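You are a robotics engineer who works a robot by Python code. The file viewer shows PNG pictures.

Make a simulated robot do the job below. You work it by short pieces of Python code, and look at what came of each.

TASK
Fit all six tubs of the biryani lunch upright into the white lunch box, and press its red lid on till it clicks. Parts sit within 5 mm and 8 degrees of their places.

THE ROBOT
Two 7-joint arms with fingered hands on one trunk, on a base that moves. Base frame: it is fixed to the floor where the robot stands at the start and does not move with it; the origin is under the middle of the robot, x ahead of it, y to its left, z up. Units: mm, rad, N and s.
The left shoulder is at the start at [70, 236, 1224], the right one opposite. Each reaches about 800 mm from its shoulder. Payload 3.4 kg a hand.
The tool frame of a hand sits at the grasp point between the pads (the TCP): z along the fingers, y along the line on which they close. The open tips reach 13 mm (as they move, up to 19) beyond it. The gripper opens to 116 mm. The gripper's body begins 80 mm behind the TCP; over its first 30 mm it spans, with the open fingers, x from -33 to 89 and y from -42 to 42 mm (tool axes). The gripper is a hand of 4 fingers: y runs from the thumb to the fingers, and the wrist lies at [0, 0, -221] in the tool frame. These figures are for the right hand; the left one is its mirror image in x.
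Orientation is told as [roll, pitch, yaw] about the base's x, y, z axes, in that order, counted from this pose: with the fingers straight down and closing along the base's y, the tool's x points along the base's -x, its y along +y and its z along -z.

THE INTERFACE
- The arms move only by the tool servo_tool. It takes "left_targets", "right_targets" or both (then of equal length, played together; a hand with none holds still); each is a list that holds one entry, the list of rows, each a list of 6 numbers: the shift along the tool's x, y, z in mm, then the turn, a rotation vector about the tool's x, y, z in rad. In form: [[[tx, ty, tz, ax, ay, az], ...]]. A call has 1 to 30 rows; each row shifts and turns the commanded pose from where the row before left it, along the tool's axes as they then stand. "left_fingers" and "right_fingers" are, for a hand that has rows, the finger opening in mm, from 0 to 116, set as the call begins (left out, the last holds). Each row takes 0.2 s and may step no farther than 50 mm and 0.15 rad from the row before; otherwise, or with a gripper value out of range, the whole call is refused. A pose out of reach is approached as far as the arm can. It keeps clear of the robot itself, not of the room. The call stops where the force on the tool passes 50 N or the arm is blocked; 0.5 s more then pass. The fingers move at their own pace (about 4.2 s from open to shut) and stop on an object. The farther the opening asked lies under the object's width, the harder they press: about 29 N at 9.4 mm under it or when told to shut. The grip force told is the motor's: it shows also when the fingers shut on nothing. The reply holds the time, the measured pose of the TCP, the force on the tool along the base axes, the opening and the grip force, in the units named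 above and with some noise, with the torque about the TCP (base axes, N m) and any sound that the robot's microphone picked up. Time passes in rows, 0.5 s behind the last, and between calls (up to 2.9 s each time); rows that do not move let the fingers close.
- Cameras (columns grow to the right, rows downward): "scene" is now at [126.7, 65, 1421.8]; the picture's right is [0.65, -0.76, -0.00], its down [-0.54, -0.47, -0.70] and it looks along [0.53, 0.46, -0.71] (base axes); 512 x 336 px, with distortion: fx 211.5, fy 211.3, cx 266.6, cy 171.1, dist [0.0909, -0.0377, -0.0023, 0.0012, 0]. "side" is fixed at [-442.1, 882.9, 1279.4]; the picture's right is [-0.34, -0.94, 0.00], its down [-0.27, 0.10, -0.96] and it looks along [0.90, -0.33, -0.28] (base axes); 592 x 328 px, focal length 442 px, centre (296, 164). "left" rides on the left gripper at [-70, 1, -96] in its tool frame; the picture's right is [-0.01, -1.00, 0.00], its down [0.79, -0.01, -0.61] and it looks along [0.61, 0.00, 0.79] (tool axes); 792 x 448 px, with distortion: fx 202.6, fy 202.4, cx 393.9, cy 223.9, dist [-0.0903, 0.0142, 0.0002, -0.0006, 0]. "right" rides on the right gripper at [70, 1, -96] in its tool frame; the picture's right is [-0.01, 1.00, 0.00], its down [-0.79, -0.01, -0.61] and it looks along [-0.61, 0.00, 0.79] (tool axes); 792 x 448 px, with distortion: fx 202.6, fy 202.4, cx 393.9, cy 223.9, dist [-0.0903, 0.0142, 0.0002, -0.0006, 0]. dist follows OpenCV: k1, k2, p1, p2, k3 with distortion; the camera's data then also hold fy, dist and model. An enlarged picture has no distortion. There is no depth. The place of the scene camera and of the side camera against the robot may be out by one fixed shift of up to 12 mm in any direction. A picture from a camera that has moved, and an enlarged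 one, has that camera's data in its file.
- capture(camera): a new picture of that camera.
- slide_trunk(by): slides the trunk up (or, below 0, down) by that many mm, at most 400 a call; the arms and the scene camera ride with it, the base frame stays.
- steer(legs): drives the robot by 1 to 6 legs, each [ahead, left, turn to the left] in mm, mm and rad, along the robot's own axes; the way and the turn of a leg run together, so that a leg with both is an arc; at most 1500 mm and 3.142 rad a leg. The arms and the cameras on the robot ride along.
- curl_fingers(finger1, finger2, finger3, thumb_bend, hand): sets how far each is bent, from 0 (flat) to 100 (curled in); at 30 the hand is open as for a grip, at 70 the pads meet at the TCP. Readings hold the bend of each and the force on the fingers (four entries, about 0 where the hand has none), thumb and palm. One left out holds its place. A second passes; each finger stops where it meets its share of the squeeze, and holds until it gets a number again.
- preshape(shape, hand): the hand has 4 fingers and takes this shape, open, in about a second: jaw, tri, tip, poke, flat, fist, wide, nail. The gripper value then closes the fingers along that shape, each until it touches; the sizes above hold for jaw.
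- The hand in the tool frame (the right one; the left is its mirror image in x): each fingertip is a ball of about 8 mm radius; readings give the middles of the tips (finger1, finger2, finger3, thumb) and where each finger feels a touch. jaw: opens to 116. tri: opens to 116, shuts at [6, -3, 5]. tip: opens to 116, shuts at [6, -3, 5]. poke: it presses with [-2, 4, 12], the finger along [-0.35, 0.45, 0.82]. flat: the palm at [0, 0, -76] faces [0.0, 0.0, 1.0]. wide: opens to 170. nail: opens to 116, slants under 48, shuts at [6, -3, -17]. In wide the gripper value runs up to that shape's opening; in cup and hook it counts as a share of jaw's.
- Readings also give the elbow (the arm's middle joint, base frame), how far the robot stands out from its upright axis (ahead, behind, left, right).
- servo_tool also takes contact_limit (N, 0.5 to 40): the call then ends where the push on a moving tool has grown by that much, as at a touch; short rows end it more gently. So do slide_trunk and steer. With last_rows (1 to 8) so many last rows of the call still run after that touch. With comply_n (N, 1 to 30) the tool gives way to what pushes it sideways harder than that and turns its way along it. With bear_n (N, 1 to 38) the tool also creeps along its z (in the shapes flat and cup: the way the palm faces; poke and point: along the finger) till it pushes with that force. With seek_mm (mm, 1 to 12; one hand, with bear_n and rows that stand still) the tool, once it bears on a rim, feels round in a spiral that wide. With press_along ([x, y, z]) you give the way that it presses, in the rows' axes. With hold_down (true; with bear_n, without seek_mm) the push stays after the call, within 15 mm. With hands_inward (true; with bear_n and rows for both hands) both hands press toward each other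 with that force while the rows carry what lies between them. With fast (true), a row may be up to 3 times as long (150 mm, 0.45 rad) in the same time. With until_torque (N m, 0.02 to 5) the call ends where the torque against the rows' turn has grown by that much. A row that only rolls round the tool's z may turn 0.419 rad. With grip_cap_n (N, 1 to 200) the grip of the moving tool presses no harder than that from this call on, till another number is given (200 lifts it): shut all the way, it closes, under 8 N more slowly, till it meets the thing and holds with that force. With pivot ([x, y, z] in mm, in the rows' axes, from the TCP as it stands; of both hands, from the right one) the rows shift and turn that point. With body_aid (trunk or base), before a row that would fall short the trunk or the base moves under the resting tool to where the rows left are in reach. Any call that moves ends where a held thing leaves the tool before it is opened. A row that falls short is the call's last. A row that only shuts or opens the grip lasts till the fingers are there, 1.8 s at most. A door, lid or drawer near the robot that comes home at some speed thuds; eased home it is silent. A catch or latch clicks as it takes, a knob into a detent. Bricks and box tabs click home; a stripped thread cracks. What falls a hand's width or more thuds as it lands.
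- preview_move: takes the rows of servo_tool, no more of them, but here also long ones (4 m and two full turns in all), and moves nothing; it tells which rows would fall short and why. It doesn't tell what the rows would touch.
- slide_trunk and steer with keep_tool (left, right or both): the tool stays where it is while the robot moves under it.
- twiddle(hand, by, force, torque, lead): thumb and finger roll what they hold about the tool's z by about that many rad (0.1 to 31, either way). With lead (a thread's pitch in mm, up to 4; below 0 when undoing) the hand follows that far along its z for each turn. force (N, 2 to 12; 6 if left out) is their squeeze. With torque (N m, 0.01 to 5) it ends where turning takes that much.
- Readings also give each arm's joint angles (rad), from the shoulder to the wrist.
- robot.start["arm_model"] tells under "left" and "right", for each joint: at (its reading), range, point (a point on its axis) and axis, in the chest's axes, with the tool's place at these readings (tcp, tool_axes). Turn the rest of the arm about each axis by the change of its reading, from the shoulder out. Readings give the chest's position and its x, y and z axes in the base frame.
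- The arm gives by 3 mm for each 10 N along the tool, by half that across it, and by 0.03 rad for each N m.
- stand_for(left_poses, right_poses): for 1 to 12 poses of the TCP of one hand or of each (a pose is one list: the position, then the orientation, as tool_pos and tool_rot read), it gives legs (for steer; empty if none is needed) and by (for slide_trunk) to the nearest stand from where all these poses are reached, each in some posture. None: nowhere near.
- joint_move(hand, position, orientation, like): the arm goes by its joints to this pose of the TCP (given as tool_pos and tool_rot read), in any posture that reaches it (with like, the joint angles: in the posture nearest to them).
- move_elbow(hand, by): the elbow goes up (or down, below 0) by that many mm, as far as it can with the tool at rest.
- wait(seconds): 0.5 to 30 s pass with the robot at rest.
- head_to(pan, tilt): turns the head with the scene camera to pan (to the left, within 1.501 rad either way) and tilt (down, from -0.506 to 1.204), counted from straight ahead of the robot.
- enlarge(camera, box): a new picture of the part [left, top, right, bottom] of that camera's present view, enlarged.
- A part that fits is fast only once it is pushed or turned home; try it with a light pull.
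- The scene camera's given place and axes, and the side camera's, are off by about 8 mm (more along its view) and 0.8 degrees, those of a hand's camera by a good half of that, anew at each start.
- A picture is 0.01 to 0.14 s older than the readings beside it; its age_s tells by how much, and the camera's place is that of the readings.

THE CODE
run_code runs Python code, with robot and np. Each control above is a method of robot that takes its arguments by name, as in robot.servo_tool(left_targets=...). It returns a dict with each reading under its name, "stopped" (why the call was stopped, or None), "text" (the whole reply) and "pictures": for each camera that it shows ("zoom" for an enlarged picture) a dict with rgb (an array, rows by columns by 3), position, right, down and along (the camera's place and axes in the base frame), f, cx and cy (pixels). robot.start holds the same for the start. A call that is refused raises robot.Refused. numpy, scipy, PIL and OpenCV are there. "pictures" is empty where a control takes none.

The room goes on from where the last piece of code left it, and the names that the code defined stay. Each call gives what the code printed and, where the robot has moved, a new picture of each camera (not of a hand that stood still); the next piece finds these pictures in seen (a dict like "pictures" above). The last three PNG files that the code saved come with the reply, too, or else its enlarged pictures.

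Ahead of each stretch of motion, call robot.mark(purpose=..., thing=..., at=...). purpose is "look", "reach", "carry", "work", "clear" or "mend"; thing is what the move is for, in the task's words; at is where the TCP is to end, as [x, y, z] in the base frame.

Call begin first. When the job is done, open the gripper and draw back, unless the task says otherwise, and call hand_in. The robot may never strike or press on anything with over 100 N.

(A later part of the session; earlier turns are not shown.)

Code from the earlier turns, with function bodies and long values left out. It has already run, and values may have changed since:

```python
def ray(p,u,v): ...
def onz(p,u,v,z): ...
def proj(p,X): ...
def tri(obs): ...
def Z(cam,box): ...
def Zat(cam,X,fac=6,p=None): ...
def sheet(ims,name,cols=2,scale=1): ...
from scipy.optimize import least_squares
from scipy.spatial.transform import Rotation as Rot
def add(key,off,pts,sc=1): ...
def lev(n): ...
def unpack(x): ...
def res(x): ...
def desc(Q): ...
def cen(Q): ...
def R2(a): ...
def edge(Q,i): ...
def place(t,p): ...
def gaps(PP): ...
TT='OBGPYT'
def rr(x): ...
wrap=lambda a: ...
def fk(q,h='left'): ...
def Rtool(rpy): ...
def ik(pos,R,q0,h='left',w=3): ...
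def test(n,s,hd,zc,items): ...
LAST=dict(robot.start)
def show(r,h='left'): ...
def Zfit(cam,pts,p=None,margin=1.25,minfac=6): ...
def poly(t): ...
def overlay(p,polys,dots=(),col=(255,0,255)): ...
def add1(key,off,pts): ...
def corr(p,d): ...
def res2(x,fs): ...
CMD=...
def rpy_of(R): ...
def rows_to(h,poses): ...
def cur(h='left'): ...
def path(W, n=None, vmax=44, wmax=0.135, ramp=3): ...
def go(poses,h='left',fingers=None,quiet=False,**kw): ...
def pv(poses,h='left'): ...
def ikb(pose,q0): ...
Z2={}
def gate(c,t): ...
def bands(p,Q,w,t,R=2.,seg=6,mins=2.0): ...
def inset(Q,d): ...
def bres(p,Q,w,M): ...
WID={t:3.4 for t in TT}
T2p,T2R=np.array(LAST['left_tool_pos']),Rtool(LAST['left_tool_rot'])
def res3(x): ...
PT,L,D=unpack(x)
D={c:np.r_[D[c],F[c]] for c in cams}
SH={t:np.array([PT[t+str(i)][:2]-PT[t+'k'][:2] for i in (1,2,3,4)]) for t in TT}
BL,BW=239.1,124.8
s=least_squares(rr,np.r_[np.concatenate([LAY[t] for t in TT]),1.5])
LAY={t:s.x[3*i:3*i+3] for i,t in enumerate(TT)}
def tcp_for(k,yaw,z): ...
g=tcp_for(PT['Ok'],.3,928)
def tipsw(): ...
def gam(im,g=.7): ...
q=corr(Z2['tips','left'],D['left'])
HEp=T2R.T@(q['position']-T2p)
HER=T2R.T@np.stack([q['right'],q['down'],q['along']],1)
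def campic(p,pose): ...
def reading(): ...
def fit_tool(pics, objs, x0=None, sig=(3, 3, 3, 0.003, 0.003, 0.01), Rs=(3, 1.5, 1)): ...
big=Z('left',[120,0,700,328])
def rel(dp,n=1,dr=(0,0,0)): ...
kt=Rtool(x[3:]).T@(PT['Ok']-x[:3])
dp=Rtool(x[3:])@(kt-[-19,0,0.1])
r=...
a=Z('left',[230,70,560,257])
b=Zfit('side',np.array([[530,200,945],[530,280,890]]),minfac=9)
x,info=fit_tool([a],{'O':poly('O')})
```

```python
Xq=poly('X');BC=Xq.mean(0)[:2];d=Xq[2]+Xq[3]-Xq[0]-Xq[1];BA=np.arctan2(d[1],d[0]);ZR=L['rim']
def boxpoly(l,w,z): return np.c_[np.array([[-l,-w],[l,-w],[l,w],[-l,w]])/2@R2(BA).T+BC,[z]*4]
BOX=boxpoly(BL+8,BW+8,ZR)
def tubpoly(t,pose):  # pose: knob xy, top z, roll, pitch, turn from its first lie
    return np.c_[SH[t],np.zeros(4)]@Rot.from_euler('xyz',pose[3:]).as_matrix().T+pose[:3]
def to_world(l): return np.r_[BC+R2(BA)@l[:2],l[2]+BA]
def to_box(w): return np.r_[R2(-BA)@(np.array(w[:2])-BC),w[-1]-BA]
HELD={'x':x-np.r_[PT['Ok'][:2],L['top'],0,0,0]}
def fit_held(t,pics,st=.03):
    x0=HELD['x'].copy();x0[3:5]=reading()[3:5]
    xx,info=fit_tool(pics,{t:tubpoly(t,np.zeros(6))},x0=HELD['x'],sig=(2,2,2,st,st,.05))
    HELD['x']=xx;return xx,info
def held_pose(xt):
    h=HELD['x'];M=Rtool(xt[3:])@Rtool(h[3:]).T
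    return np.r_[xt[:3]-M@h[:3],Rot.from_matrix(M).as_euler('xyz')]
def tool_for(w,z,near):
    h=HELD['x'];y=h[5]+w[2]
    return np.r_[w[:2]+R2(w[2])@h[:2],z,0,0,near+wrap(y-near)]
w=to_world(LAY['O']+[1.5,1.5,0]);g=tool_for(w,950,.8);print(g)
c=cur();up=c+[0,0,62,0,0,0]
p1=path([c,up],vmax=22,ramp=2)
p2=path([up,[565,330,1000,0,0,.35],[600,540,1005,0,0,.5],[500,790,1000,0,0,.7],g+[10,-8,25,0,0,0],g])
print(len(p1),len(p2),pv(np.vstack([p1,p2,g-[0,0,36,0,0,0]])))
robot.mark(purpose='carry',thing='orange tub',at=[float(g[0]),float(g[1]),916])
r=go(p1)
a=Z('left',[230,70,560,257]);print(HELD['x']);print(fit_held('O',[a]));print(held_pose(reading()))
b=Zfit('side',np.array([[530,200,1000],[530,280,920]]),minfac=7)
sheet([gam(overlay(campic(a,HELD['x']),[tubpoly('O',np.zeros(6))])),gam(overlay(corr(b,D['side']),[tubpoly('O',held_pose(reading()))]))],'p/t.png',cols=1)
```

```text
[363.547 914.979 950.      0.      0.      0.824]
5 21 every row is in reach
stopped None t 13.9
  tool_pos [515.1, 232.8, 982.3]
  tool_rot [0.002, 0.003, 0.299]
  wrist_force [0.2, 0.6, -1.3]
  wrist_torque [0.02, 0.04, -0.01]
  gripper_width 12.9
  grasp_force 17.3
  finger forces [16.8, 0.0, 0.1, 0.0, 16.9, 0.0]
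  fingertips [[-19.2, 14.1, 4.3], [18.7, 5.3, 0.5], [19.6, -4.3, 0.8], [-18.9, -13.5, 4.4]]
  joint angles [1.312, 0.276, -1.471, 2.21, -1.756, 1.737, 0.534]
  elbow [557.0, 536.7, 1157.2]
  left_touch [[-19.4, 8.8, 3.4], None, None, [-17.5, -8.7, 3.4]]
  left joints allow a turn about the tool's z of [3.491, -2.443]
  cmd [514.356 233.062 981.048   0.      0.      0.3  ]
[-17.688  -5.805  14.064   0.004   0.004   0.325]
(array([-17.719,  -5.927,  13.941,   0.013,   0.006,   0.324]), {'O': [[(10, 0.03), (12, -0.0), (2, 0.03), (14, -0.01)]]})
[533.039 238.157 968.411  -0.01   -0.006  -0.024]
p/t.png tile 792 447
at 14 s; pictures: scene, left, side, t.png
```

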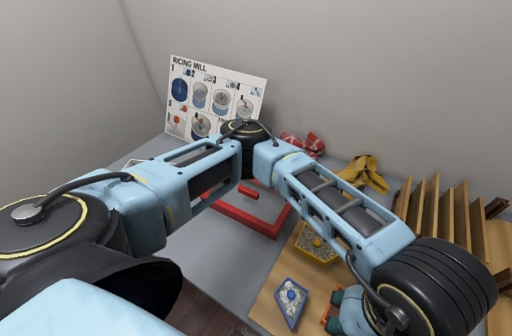

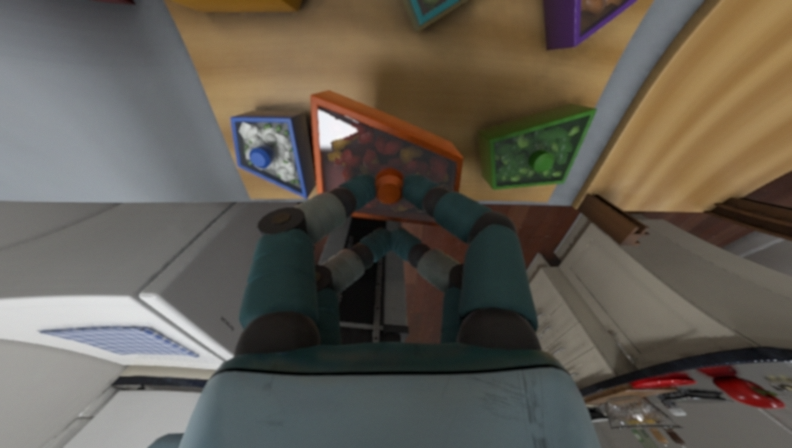

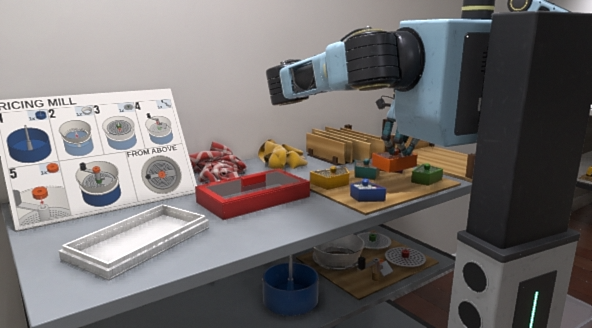

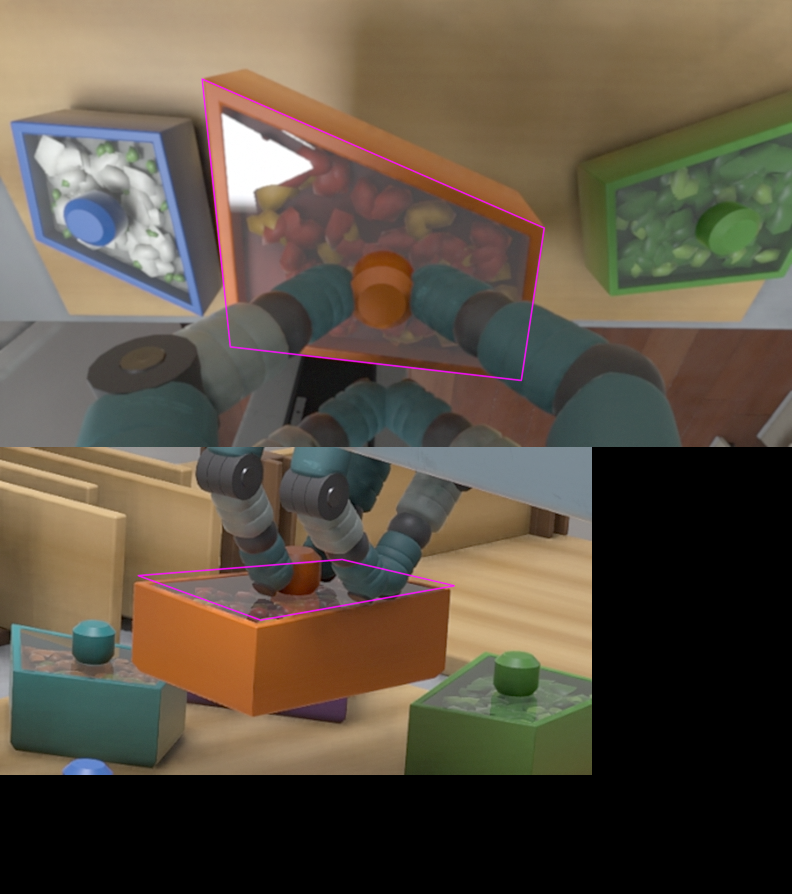

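```python
r=go(p2)
PLACED={}
def boxpics():
    return [Z('left',[230,70,560,257]),Z('left',[60,0,400,192]),Z('left',[390,0,730,192]),Z('left',[60,130,400,322]),Z('left',[390,130,730,322])]
def look_box(t=None,x0=None,draw=True,Rs=(6,3,1.5,1),pics=None):
    global PICS_NOW
    pics=PICS_NOW=pics or boxpics()
    objs={'X':BOX};objs.update({k:tubpoly(k,v) for k,v in PLACED.items()})
    xt,info=fit_tool(pics,objs,x0=x0,sig=(6,6,3,.003,.003,.02),Rs=Rs)
    print('tool',xt,'minus cmd',xt-cur());print({k:[i for i in v] for k,v in info.items()})
    hp=None
    if t:
        h,i2=fit_held(t,pics[:1]);hp=held_pose(xt);print('held',h,i2);print('tub',hp,'in box',to_box(hp),'minus layout',(to_box(hp)-LAY[t])[:2],round(wrap((to_box(hp)-LAY[t])[2]),4))
        objs[t]=tubpoly(t,hp)
        PP={k:to_box(v) for k,v in PLACED.items()};PP[t]=to_box(hp)
        print({k:np.round(v,1).tolist() for k,v in gaps(PP).items() if t in k})
    if draw:
        pl=list(objs.values())+[inset(BOX,4)]
        w=Z('left',[100,0,690,334]);b=Z('side',[45,190,215,284])
        sheet([gam(overlay(campic(w,xt),pl)),overlay(corr(b,D['side']),pl)],'p/t.png',cols=2)
    return xt,hp
xt,hp=look_box('O')
```

```text
stopped None t 19.5
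  tool_pos [364.4, 916.6, 950.1]
  tool_rot [0.005, 0.005, 0.822]
  wrist_force [-0.1, 1.2, -0.9]
  wrist_torque [0.01, 0.01, -0.01]
  gripper_width 12.8
  grasp_force 18.5
  finger forces [17.3, 0.1, 0.0, 0.0, 17.2, 0.1]
  fingertips [[-19.2, 14.1, 4.3], [18.7, 5.3, 0.5], [19.6, -4.3, 0.8], [-18.9, -13.5, 4.4]]
  joint angles [1.251, 2.094, -1.618, 1.497, -1.386, 1.267, -1.478]
  elbow [168.4, 700.9, 1255.7]
  left_touch [[-19.2, 8.4, 3.6], None, None, [-18.9, -9.1, 3.8]]
  left joints allow a turn about the tool's z of [1.396, -4.538]
  cmd [363.547 914.979 950.      0.      0.      0.824]
tool [362.821 916.049 948.186   0.004   0.003   0.82 ] minus cmd [-0.726  1.069 -1.814  0.004  0.003 -0.004]
{'X': [[(17, 0.06), 0, 0, (2, -0.05)], [0, 0, 0, (8, -0.05)], [0, (17, -0.04), (35, 0.0), 0], [(17, 0.05), (17, -0.04), 0, 0]]}
held [-17.925  -6.208  13.82    0.026   0.004   0.328] {'O': [[(10, 0.0), (12, -0.02), (2, -0.0), (15, 0.01)]]}
tub [375.917 929.797 934.391  -0.021  -0.008   0.493] in box [-72.514 -28.627   1.385] minus layout [0.272 1.988] -0.006
{'Ow0': [2.1, 1.8], 'Ow1': [3.8, 3.3]}
p/t.png tile 792 447
at 20 s; pictures: scene, left, side, t.png
```

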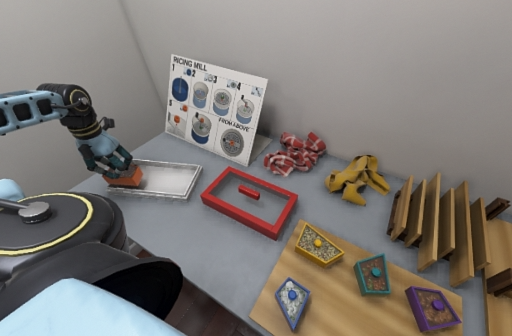

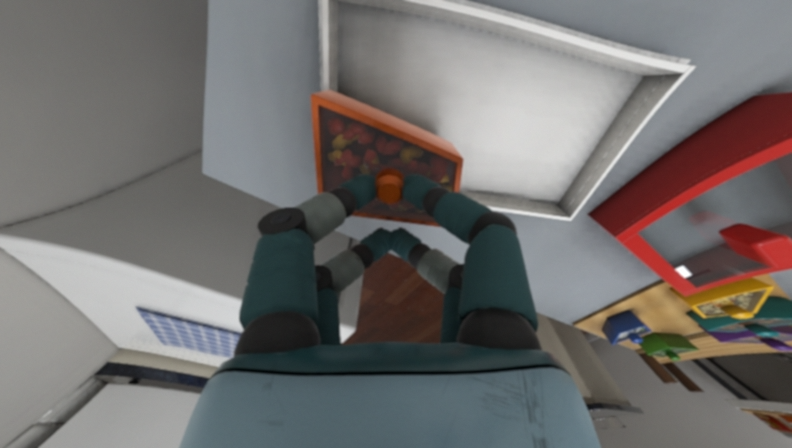

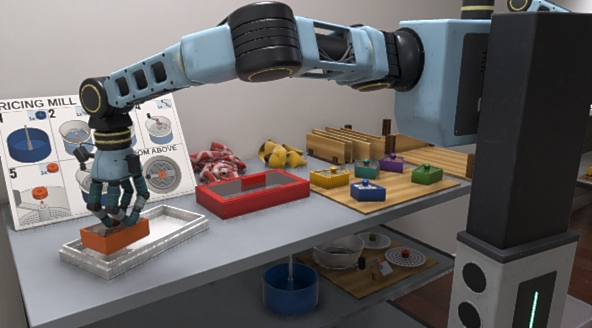

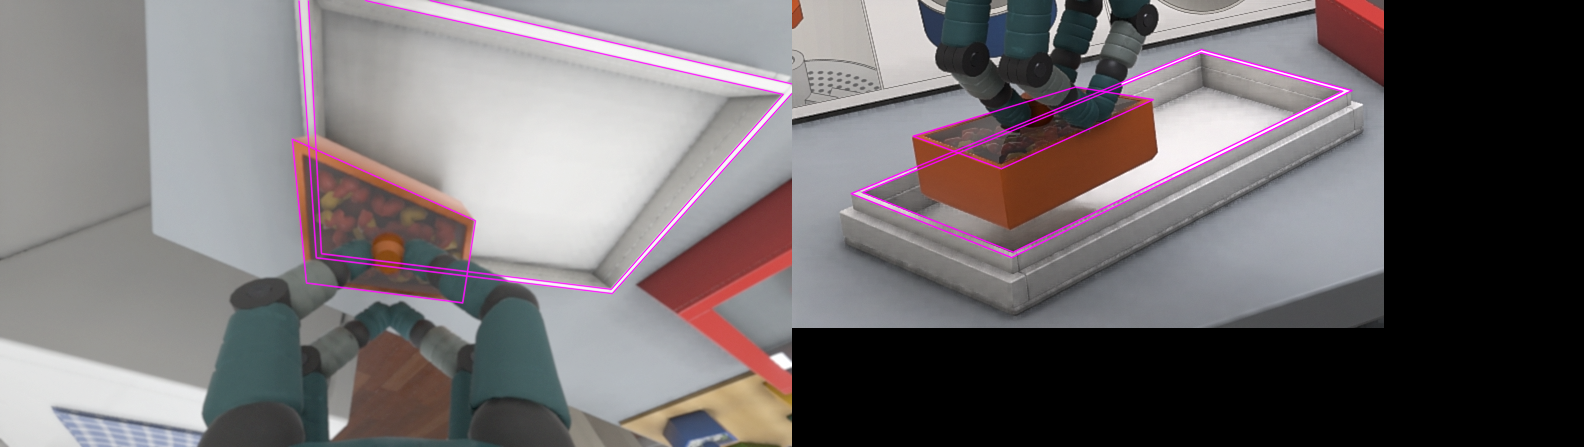

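```python
def cmd_for(l,ztop,xt,level=1.):
    # command that brings the held tub level to box pose l with its top at ztop
    w=to_world(l);h=HELD['x'].copy();Rz=Rot.from_euler('z',w[2]).as_matrix()
    des=np.r_[np.r_[w[:2],ztop]+Rz@h[:3],rpy_of(Rz@Rtool(h[3:]))]
    d=des-xt;d[5]=wrap(d[5]);d[3:5]*=level
    return cur()+d
c1=cmd_for(LAY['O']+[.5,1.,0],922,xt);c2=cmd_for(LAY['O']+[-.3,-.3,0],906,xt);print(c1,c2)
r=go(path([cur(),c1,c2],vmax=5,ramp=1),contact_limit=4)
xt,hp=look_box('O',Rs=(3,1.5,1))
```

```text
[363.242 913.907 937.634   0.022   0.001   0.83 ] [361.727 913.715 921.634   0.022   0.001   0.83 ]
stopped None t 21.6
  tool_pos [362.6, 912.9, 920.6]
  tool_rot [0.018, 0.006, 0.829]
  wrist_force [0.2, -0.4, -0.8]
  wrist_torque [-0.05, 0.01, 0.0]
  gripper_width 12.6
  grasp_force 18.3
  finger forces [16.8, 0.0, 0.0, 0.1, 16.8, 0.1]
  fingertips [[-19.2, 14.1, 4.3], [18.7, 5.3, 0.5], [19.6, -4.3, 0.8], [-19.2, -14.2, 4.3]]
  joint angles [1.271, 2.068, -1.709, 1.497, -1.407, 1.192, -1.452]
  elbow [169.4, 701.9, 1252.4]
  left_touch [[-19.6, 8.8, 3.9], None, None, [-17.8, -8.7, 4.9]]
  left joints allow a turn about the tool's z of [1.571, -4.538]
  cmd [361.727 913.715 921.634   0.022   0.001   0.83 ]
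tool [361.388 913.752 920.126   0.018   0.004   0.828] minus cmd [-0.339  0.037 -1.507 -0.004  0.003 -0.002]
{'X': [[(10, 0.04), 0, 0, (1, -0.0)], [0, 0, 0, (4, -0.03)], [0, (12, -0.01), (15, 0.03), 0], [(15, 0.01), (17, -0.0), 0, 0]]}
held [-18.065  -5.934  13.908   0.01    0.005   0.328] {'O': [[(10, 0.0), (12, -0.02), (2, 0.0), (15, -0.0)]]}
tub [374.33  927.706 906.241   0.008   0.001   0.5  ] in box [-71.881 -31.175   1.393] minus layout [ 0.905 -0.56 ] 0.0015
{'Ow0': [2.5, 2.7], 'Ow1': [0.9, 1.2]}
p/t.png tile 792 447
at 22 s; pictures: scene, left, side, t.png
```

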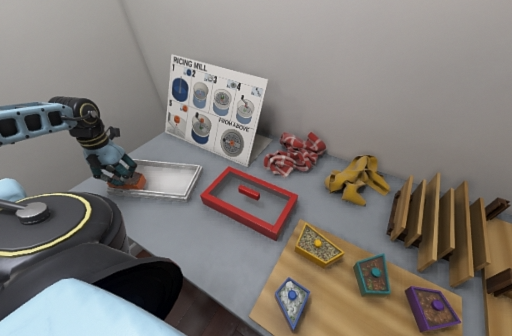

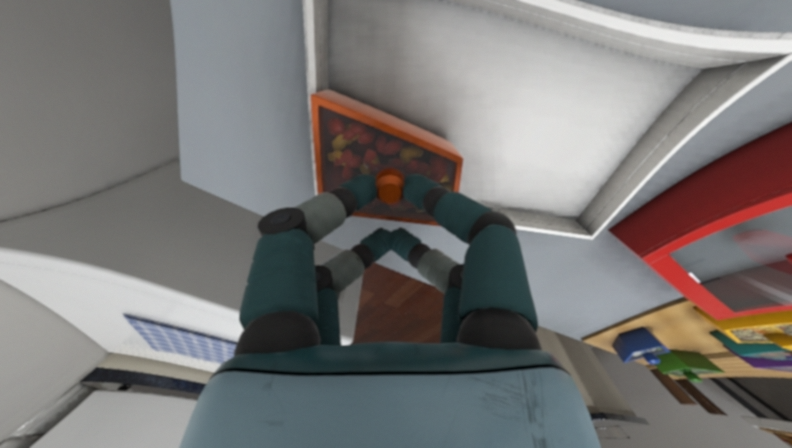

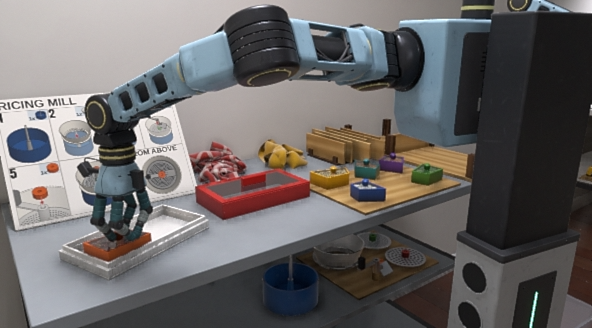

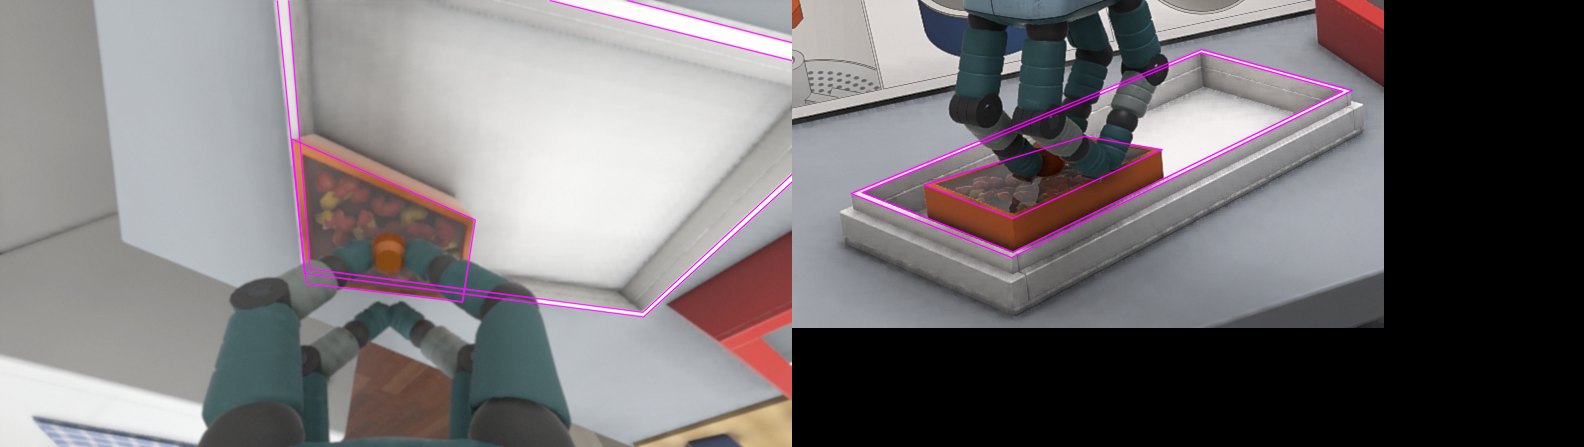

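```python
c1=cmd_for(LAY['O']+[-.8,-.6,0],903.5,xt,.4);c2=c1-[0,0,6,0,0,0]
r=go([c1]+list(path([c1,c2],n=5,ramp=0)),contact_limit=2.5);print(r['text'][:300])
xt,hp=look_box('O',Rs=(3,1.5,1))
```

```text
stopped stopped in row 6 (left hand): the force on the tool changed by as much as was asked; the commanded pose now lies on the row's line, as far along as the tool got t 23.4
  tool_pos [361.0, 915.3, 915.1]
  tool_rot [0.016, 0.007, 0.829]
  wrist_force [0.2, 1.6, 0.1]
  wrist_torque [0.01, 0.0, 0.0]
  gripper_width 12.6
  grasp_force 17.4
  finger forces [17.3, 0.0, 0.1, 0.0, 17.4, 0.0]
  fingertips [[-19.2, 14.1, 4.3], [18.7, 5.3, 0.5], [19.6, -4.3, 0.8], [-19.2, -14.2, 4.3]]
  joint angles [1.272, 2.063, -1.728, 1.485, -1.4, 1.175, -1.463]
  elbow [175.4, 703.6, 1251.5]
  left_touch [[-19.0, 9.3, 4.1], None, None, [-17.5, -8.4, 3.7]]
  left joints allow a turn about the tool's z of [1.396, -4.538]
  stopped in row 6 (left hand) the force on the tool changed by as much as was asked; the commanded pose now lies on the row's line, as far along as the tool got
  cmd [360.538 915.123 912.915   0.019   0.002   0.829]
t: 23.4
left_tool_pos: [361.0, 915.3, 915.1]
left_tool_rot: [0.016, 0.007, 0.829]
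left_wrist_force: [0.2, 1.6, 0.1]
left_wrist_torque: [0.01, 0.0, 0.0]
left_gripper_width: 12.6
left_grasp_force: 17.4
left_shape: tri
left_bend: [66.0, 72.0, 72.0, 65.0]
left_finger forces: [17.3, 0.0, 0.1, 0.0, 17.4, 
tool [359.155 915.294 914.092   0.016   0.005   0.828] minus cmd [-1.383  0.171  1.177 -0.003  0.003 -0.   ]
{'X': [[(9, 0.05), 0, 0, 0], [0, 0, 0, (4, -0.02)], [0, (9, -0.05), (10, 0.01), 0], [(16, -0.0), (18, 0.0), 0, 0]]}
held [-18.074  -6.041  13.869   0.019   0.007   0.332] {'O': [[(10, -0.0), (11, -0.0), (2, 0.01), (15, 0.0)]]}
tub [372.213 929.218 900.267  -0.002  -0.003   0.497] in box [-74.386 -31.876   1.39 ] minus layout [-1.6  -1.26] -0.0017
{'Ow0': [0.1, 0.1], 'Ow1': [0.3, 0.3]}
p/t.png tile 792 447
at 23 s; pictures: scene, left, side, t.png
```

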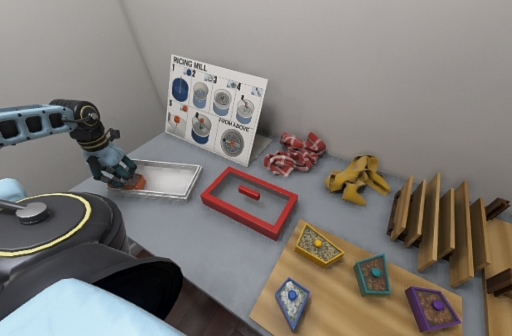

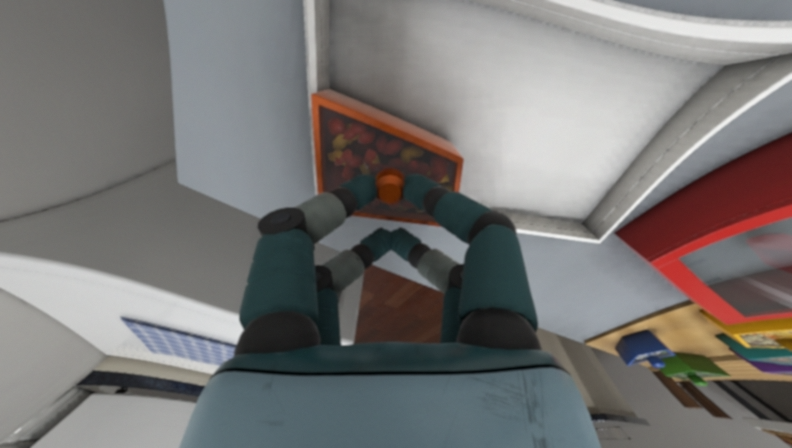

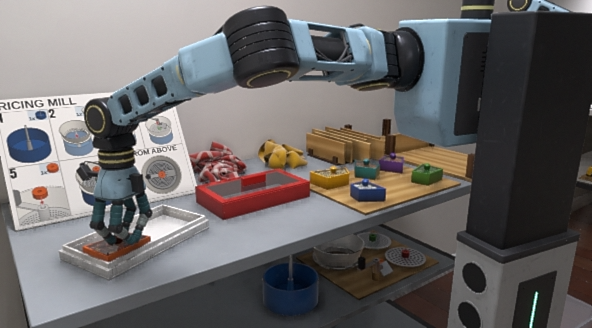

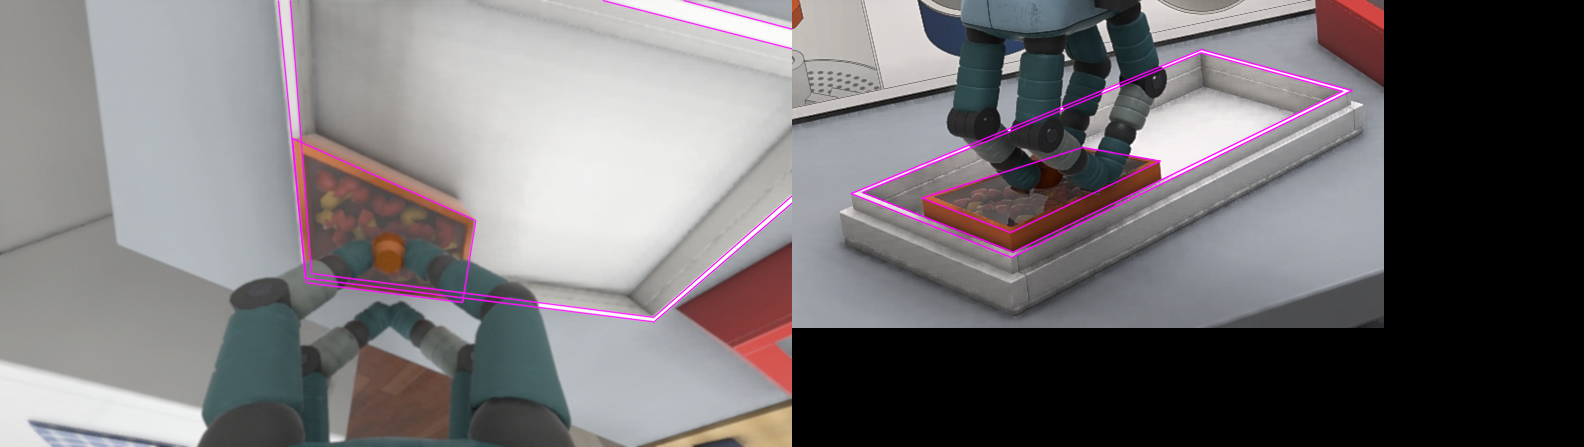

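```python
CMD['left'][0][2]=914.2
NAME=dict(O='orange tub',T='teal tub',G='green tub',P='purple tub',Y='yellow tub',B='blue tub')
def refit_placed(t,xt,pics):
    w0=PLACED[t].copy();w=w0.copy();C=[campic(p,xt) for p in pics]
    for R in (2,1):
        MM=[(c,bands(c,tubpoly(t,w),WID[t],t,R=R,seg=5,mins=1.5)) for c in C]
        f=lambda w:np.concatenate([bres(c,tubpoly(t,w),WID[t],M)/M[:,3]/np.hypot(.15,.6/M[:,3]) for c,M in MM if len(M)>2]+[(w-w0)/[1,1,.5,.001,.001,.02]])
        w=least_squares(f,w,loss='cauchy',f_scale=1.5,x_scale=[1,1,1,.01,.01,.01]).x
    PLACED[t]=w
def report():
    PP={k:to_box(v) for k,v in PLACED.items()}
    for k in PP: print(k,'top',round(PLACED[k][2],1),'off layout',(PP[k]-LAY[k])[:2],round(np.degrees(wrap(PP[k][2]-LAY[k][2])),2))
    print({k:np.round(v,1).tolist() for k,v in gaps(PP).items()})
def release(t,hp):
    robot.mark(purpose='clear',thing=NAME[t],at=[float(v) for v in cur()[:3]+[0,0,50]])
    r=go(rel([0,0,0],1),fingers=32,quiet=True);print(r['left_gripper_width'],r['left_finger forces'],r['left_fingertips'])
    xt,_=look_box(None,draw=False,Rs=(3,1.5,1))
    PLACED[t]=hp*[1,1,1,0,0,1];refit_placed(t,xt,PICS_NOW);report();return xt
xt=release('O',hp)
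def clearance(t,yaw,others):
    k=to_world(LAY[t])[:2];m=99
    for o in others:
        d=R2(-yaw)@(to_world(LAY[o])[:2]-k)
        for ax in (0,-38): m=min(m,np.hypot(d[0]-ax,max(0,abs(d[1])-28))-18)
    return m
order='OTGPYB'
for i,t in enumerate(order):
    if i==0: continue
    w=to_world(LAY[t]);print(t,'turn',round(np.degrees(wrap(w[2]))),{y:round(clearance(t,np.radians(y),order[:i])) for y in range(-20,240,15)})
```

```text
32.8 [0.0, 0.0, 0.0, 0.0, 0.0, 0.0] [[-19.2, 23.8, 4.4], [19.4, 21.6, 3.8], [18.7, -21.3, 4.2], [-18.6, -24.1, 3.4]]
tool [358.922 914.76  914.74    0.02    0.004   0.829] minus cmd [-1.616 -0.362  0.54   0.001  0.002  0.   ]
{'X': [[(6, 0.05), 0, 0, (1, 0.0)], [0, 0, 0, (6, -0.03)], [0, (10, -0.05), (9, 0.01), 0], [(13, 0.01), (17, 0.04), 0, 0]]}
O top 900.7 off layout [-1.368 -1.332] -0.04
{'Ow0': [0.3, 0.3], 'Ow1': [0.2, 0.3]}
T turn -97 {-20: 14, -5: 3, 10: -3, 25: 2, 40: 6, 55: 6, 70: 2, 85: -3, 100: 4, 115: 15, 130: 17, 145: 17, 160: 20, 175: 26, 190: 33, 205: 40, 220: 44, 235: 44}
G turn -177 {-20: 84, -5: 85, 10: 90, 25: 99, 40: 99, 55: 99, 70: 99, 85: 99, 100: 99, 115: 99, 130: 99, 145: 99, 160: 99, 175: 99, 190: 99, 205: 99, 220: 99, 235: 97}
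P turn 73 {-20: 1, -5: -4, 10: 2, 25: 5, 40: 4, 55: -1, 70: -3, 85: 5, 100: 16, 115: 15, 130: 16, 145: 20, 160: 26, 175: 33, 190: 40, 205: 43, 220: 42, 235: 37}
Y turn 37 {-20: 21, -5: 23, 10: 30, 25: 33, 40: 31, 55: 29, 70: 24, 85: 17, 100: 17, 115: 23, 130: 25, 145: 22, 160: 17, 175: 18, 190: 25, 205: 36, 220: 36, 235: 37}
B turn 128 {-20: 11, -5: 13, 10: 21, 25: 28, 40: 27, 55: 28, 70: 17, 85: 9, 100: 9, 115: 15, 130: 15, 145: 14, 160: 6, 175: -3, 190: -2, 205: 4, 220: 5, 235: 2}
at 25 s; pictures: scene, left, side, 126_zoom.png, 127_zoom.png, 128_zoom.png
```

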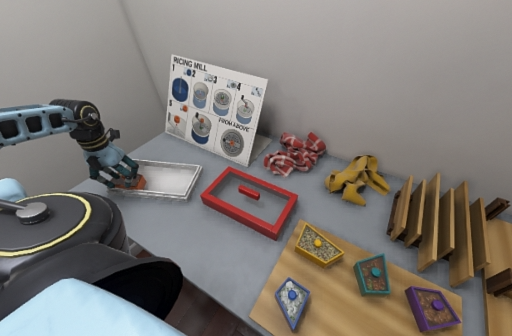

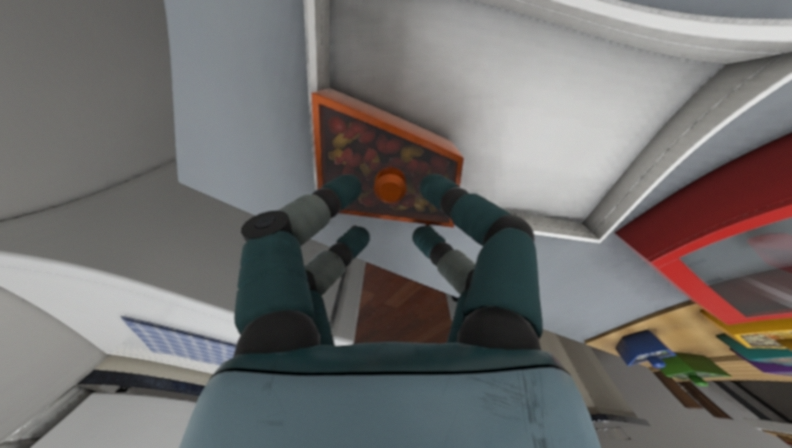

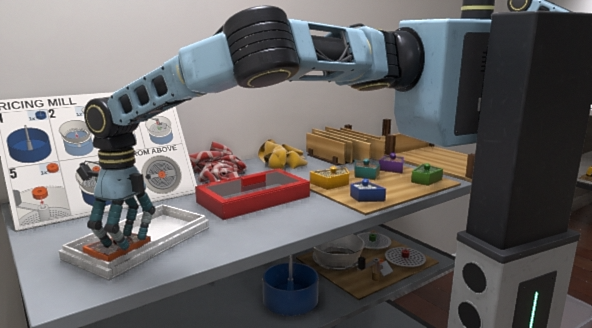

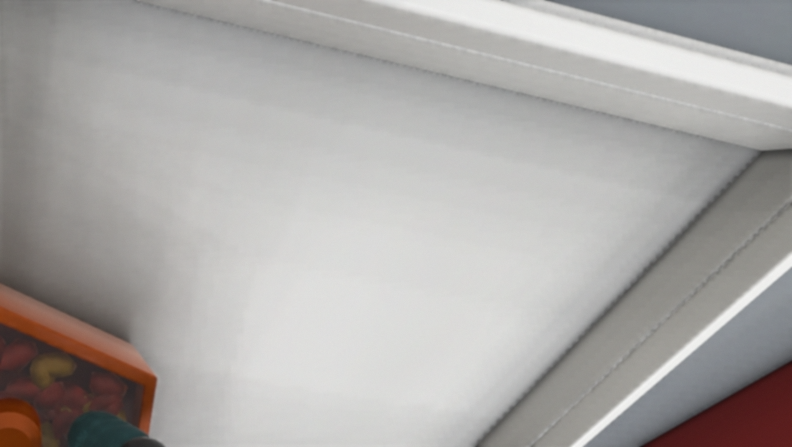

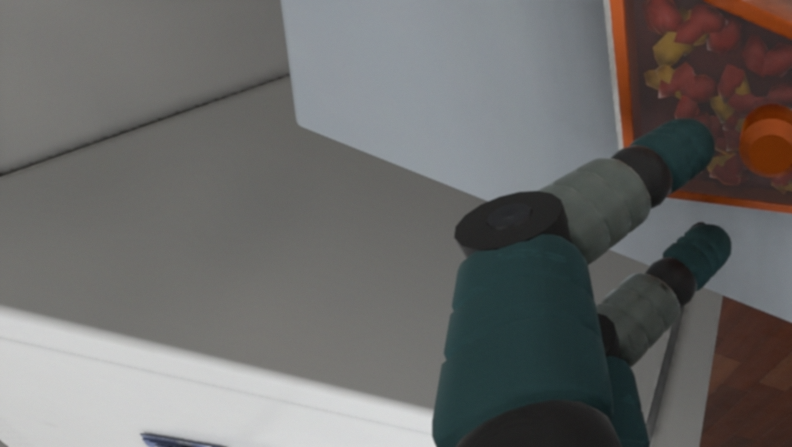

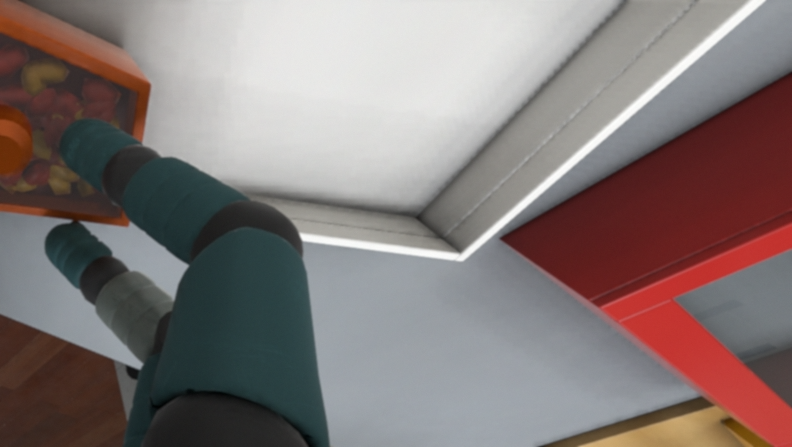

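```python
SHO=np.array([298.,459.])
def arc(a,b,za,zb,zm,rmin=325,vert=28):
    # waypoints from pose a up, round the shoulder and down to pose b
    a=np.array(a,float);b=np.array(b,float);W=[a];u=a.copy();u[2]=za;W.append(u)
    Ld=np.linalg.norm(b[:2]-a[:2])
    for f in (60/Ld,.3,.5,.7,1-60/Ld):
        m=a+(b-a)*f;d=m[:2]-SHO;r=np.linalg.norm(d);m[:2]=SHO+d/r*max(r,min(rmin,r+1000*min(f,1-f)**1.5));m[2]=zm;W.append(m)
    u=b.copy();u[2]=zb;W+=[u,b];return np.array(W)
def aim_knob(t):
    global a,KX
    a=Z('left',[230,70,560,257])
    KX,info=fit_tool([a],{t:poly(t)},Rs=(5,2.5,1.5,1));kt=Rtool(KX[3:]).T@(PT[t+'k']-KX[:3])
    print('tool',KX,'minus cmd',KX-cur(),info,'knob in tool',kt)
    sheet([gam(overlay(campic(a,KX),[poly(t)],[PT[t+'k']]+[KX[:3]+Rtool(KX[3:])@f for f in LAST['left_fingertips']]))],'p/t.png',cols=1)
    return kt,info
def reach(t,yaw):
    g=tcp_for(PT[t+'k'],np.radians(yaw),931)
    p=path(arc(cur(),g,cur()[2]+32,950,975));s=pv(np.vstack([p,g-[0,0,13,0,0,0]]));print(len(p),s)
    if 'every row' not in s: return None
    robot.mark(purpose='reach',thing=NAME[t],at=[float(g[0]),float(g[1]),918])
    go(p);return aim_knob(t)
kt,info=reach('T',143)
```

```text
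22 every row is in reach
stopped None t 30.2
  tool_pos [680.0, 240.3, 932.5]
  tool_rot [-0.002, -0.001, 2.492]
  wrist_force [0.7, -0.1, -0.3]
  wrist_torque [0.01, 0.0, 0.0]
  gripper_width 33.5
  grasp_force 0.0
  finger forces [0.0, 0.0, 0.0, 0.0, 0.0, 0.0]
  fingertips [[-19.2, 23.8, 4.4], [18.9, 23.6, 3.8], [19.9, -24.5, 4.4], [-18.6, -24.1, 3.4]]
  joint angles [1.253, 0.223, -1.438, 1.6, -1.881, 1.637, 2.164]
  elbow [555.6, 519.3, 1144.8]
  left joints allow a turn about the tool's z of [5.061, -0.873]
  cmd [679.341 239.471 931.      0.      0.      2.496]
tool [681.075 241.134 931.231  -0.002  -0.      2.493] minus cmd [ 1.733  1.663  0.231 -0.002 -0.    -0.003] {'T': [[(9, 0.04), (10, -0.01), (7, 0.02), (13, 0.02)]]} knob in tool [-19.37    2.447  13.272]
p/t.png tile 792 447
at 30 s; pictures: scene, left, side, t.png
```

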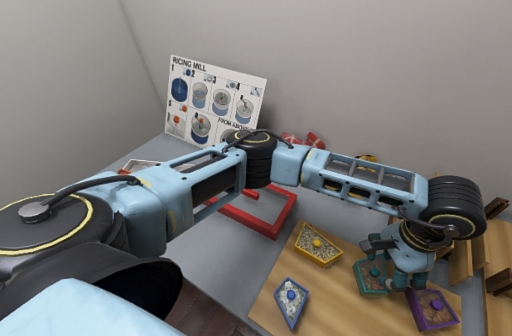

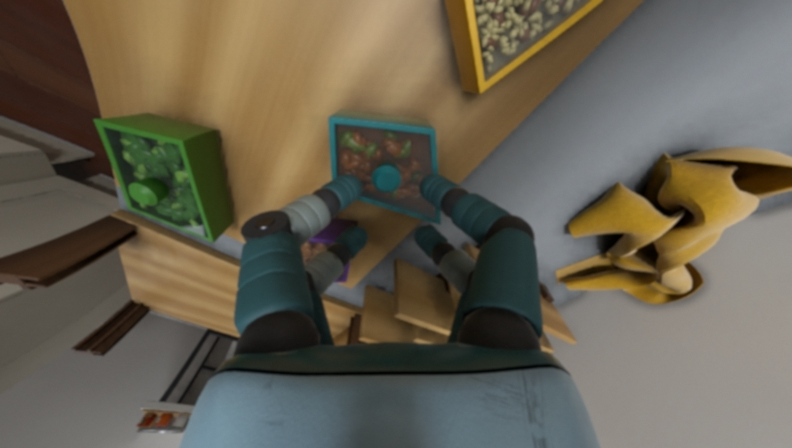

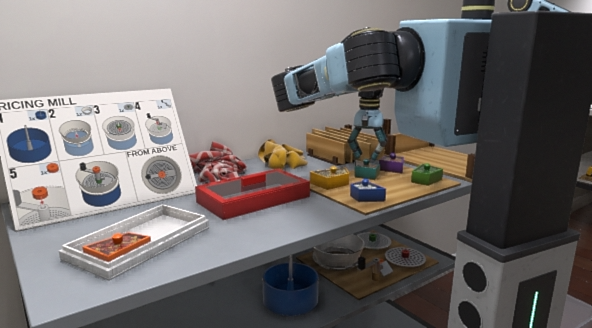

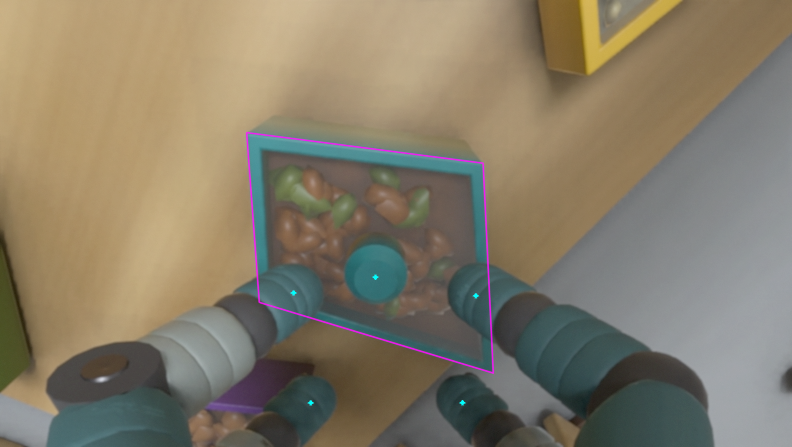

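```python
def grasp(t,kt):
    global a
    dp=Rtool(KX[3:])@(kt-[-19,0,0.1]);c=cur()
    r=go([c+np.r_[dp*f,0,0,0] for f in (np.array([.6,.6,.25]),np.array([1,1,.55]),np.array([1,1,.82]),np.ones(3))],contact_limit=3.5,quiet=True)
    if r['stopped']: return False
    a=Z('left',[230,70,560,257]);x1,info=fit_tool([a],{t:poly(t)},x0=KX+np.r_[dp,0,0,0]);k1=Rtool(x1[3:]).T@(PT[t+'k']-x1[:3]);print('before closing',k1)
    if abs(k1[0]+19)>1.6 or abs(k1[1])>2.5 or k1[2]>1.6: return False
    return close(t,x1)
def close(t,x1):
    global a
    r=go(rel([0,0,0],2),fingers=6,grip_cap_n=18,quiet=True);print(r['left_gripper_width'],r['left_finger forces'],r.get('left_touch'))
    a=Z('left',[230,70,560,257]);HELD['x']=x1-np.r_[PT[t+'k'][:2],L['top'],0,0,0];print(fit_held(t,[a],st=.005))
    return r['left_finger forces'][0]>10 and r['left_finger forces'][4]>10 and r['left_gripper_width']>10
def carry(t,off,z=961):
    w=to_world(LAY[t]+np.r_[off,0]);c=cur();turn=wrap(w[2]-.3)+.3
    g=tool_for(w,z,c[5]+turn)+[.8,-.5,0,0,0,0]
    p=path(arc(c,g,c[2]+58,z+22,1000));s=pv(np.vstack([p,g-[0,0,z-914,0,0,0]]));print(len(p),s)
    if 'every row' not in s: return None
    robot.mark(purpose='carry',thing=NAME[t],at=[float(g[0]),float(g[1]),915])
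    go(p);return look_box(t)
ok=grasp('T',kt);print(ok)
if ok: xt,hp=carry('T',[1.5,-.4])
```

```text
before closing [-19.511  -0.69   -0.26 ]
16.8 [15.5, 0.0, 0.0, 0.0, 15.5, 0.0] [[-19.0, 8.0, 4.2], None, None, [-18.1, -8.6, 3.6]]
(array([ 15.401, -11.905,  12.883,  -0.   ,   0.008,   2.523]), {'T': [[(11, 0.06), (10, -0.01), (7, 0.04), (9, 0.02)]]})
True
23 every row is in reach
stopped None t 38.5
  tool_pos [406.2, 957.4, 962.4]
  tool_rot [-0.001, 0.003, 0.828]
  wrist_force [0.1, -0.1, -0.8]
  wrist_torque [0.01, 0.01, 0.02]
  gripper_width 15.6
  grasp_force 18.0
  finger forces [16.0, 0.1, 0.0, 0.1, 16.0, 0.0]
  fingertips [[-18.6, 13.4, 3.4], [18.3, 4.9, 1.2], [18.9, -4.5, 0.7], [-18.9, -14.0, 2.0]]
  joint angles [1.169, 1.878, -1.489, 1.187, -1.342, 1.34, -1.557]
  elbow [220.8, 723.7, 1248.1]
  left_touch [[-18.9, 8.5, 5.0], None, None, [-18.2, -8.8, 2.7]]
  left joints allow a turn about the tool's z of [1.396, -4.538]
  cmd [404.704 958.686 961.      0.      0.      0.828]
tool [403.892 959.327 962.024   0.002   0.002   0.826] minus cmd [-0.812  0.641  1.024  0.002  0.002 -0.002]
{'X': [[(12, 0.08), (9, 0.03), (23, -0.04), (1, 0.15)], [0, (6, -0.03), (34, 0.02), 0], [(12, 0.05), (23, 0.01), (22, -0.0), 0]], 'O': [[(1, -0.14), (3, -0.06), (2, -0.04), 0], [(1, -0.14), (4, -0.13), 0, 0]]}
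held [ 15.909 -11.38   13.287   0.034   0.011   2.525] {'T': [[(7, -0.01), (10, 0.0), (7, 0.04), (11, -0.04)]]}
tub [417.597 973.458 948.923   0.032  -0.011  -1.698] in box [-80.374  31.22   -0.806] minus layout [ 1.118 -0.131] -0.0033
{'Tw1': [1.7, 1.5], 'Tw2': [2.9, 2.7], 'OT': [3.3, 3.2]}
p/t.png tile 792 447
at 39 s; pictures: scene, left, side, t.png
```

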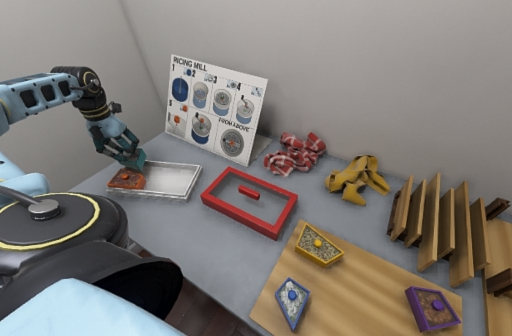

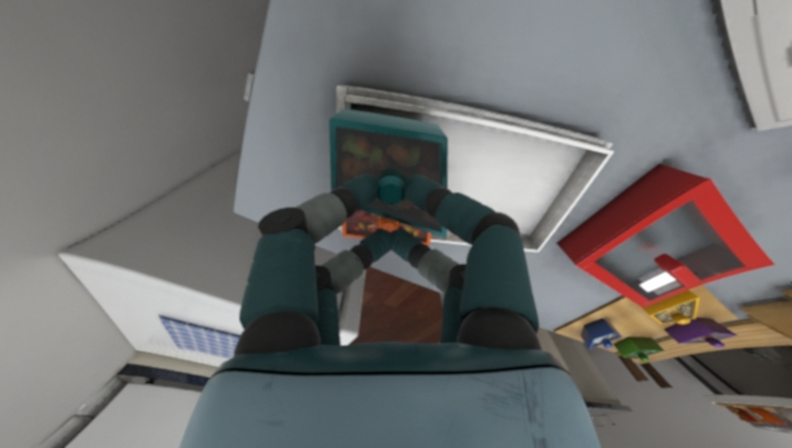

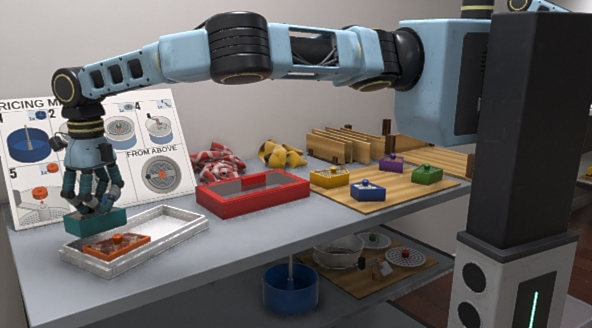

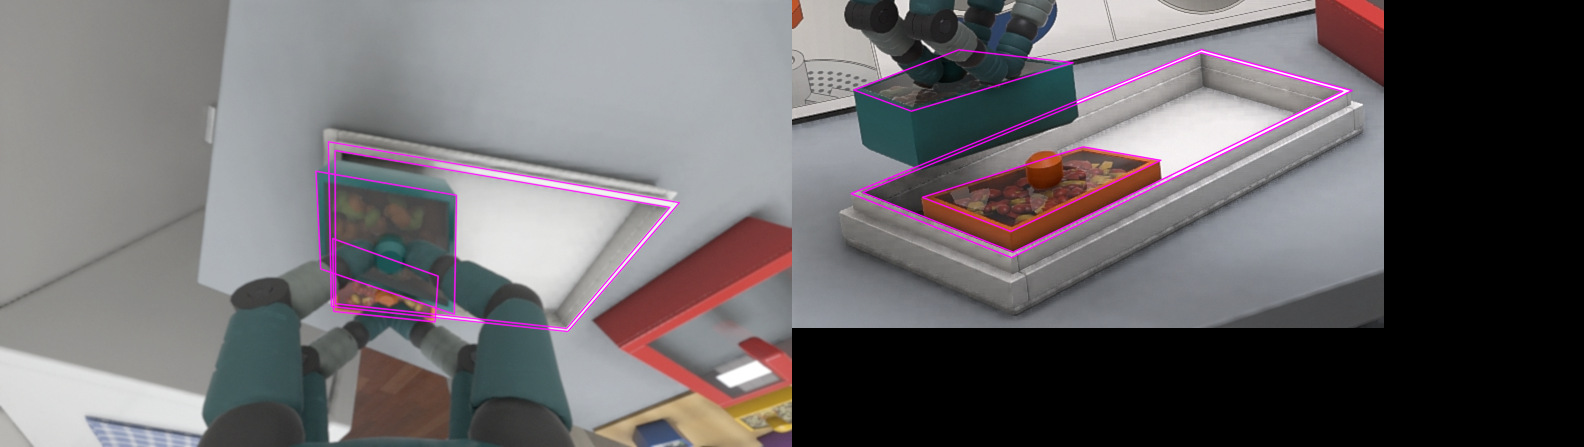

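```python
def lower(t,off1,off2,xt,level=.7):
    c1=cmd_for(LAY[t]+np.r_[off1,0],941,xt,level);c2=cmd_for(LAY[t]+np.r_[off1,0],920,xt,level);c3=cmd_for(LAY[t]+np.r_[off2,0],904.5,xt,level)
    c1[2]=min(c1[2],cur()[2]-3)
    r=go(path([cur(),c1,c2,c3],vmax=5,ramp=1),contact_limit=4,quiet=True);print(r['left_wrist_force'])
    return (r,)+look_box(t,Rs=(3,1.5,1))
def setdown(t,off,xt):
    c1=cmd_for(LAY[t]+np.r_[off,0],902.8,xt,.4);ps=[c1]+list(path([c1,c1-[0,0,2.7,0,0,0]],n=2,ramp=0))
    r=go(ps,contact_limit=3,quiet=True);print(r['left_wrist_force'])
    if r['stopped']:
        i=int(r['stopped'].split('row ')[1].split()[0]);CMD['left']=[ps[i-1][:3]+[0,0,.6],Rtool(ps[i-1][3:])]
    return (r,)+look_box(t,Rs=(3,1.5,1))
r,xt,hp=lower('T',[1.,-.8],[.3,0],xt)
if not r['stopped']: r,xt,hp=setdown('T',[-.8,.9],xt)
```

```text
[1.0, 1.2, -0.5]
tool [404.275 959.138 917.214   0.022   0.004   0.827] minus cmd [-0.459 -0.023  0.451 -0.001 -0.002 -0.005]
{'X': [[0, 0, (12, -0.02), (1, 0.33)], [0, (1, -0.02), (32, 0.01), 0], [(7, 0.1), (23, 0.0), (31, 0.0), 0]], 'O': [[(5, -0.0), 0, 0, (9, -0.06)], [(5, -0.0), (6, -0.06), 0, (4, 0.29)], [0, (5, -0.03), 0, (6, -0.08)]]}
held [ 15.928 -11.36   13.225   0.035   0.006   2.525] {'T': [[(8, -0.01), (10, 0.0), (7, 0.06), (8, -0.01)]]}
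tub [417.724 973.39  904.036   0.012  -0.006  -1.699] in box [-80.242  31.276  -0.806] minus layout [ 1.25  -0.075] -0.0035
{'Tw1': [1.7, 1.5], 'Tw2': [3.0, 2.8], 'OT': [3.4, 3.3]}
p/t.png tile 792 447
[0.2, 0.1, 0.2]
tool [405.161 958.993 914.603   0.041   0.004   0.834] minus cmd [ 0.754 -2.232  1.728  0.013 -0.004 -0.001]
{'X': [[0, 0, (13, -0.09), (10, 0.03)], [0, 0, 0, (9, 0.03)], [0, 0, (31, 0.01), 0], [0, 0, 0, (10, 0.0)], [(3, -1.14), (23, 0.02), (31, -0.01), 0]], 'O': [[0, 0, 0, (11, 0.34)], [0, (5, 0.75), 0, (6, 0.24)], [0, (6, 0.36), 0, (4, 0.39)]]}
held [ 15.991 -11.378  13.097   0.04   -0.003   2.523] {'T': [[(8, 0.01), (10, -0.0), (7, 0.05), (11, -0.0)]]}
tub [418.283 973.474 901.381  -0.004  -0.005  -1.689] in box [-79.957  31.764  -0.796] minus layout [1.535 0.413] 0.0061
{'Tw1': [1.0, 1.3], 'Tw2': [3.0, 3.3], 'OT': [3.6, 4.4]}
p/t.png tile 792 447
at 42 s; pictures: scene, left, side, t.png
```

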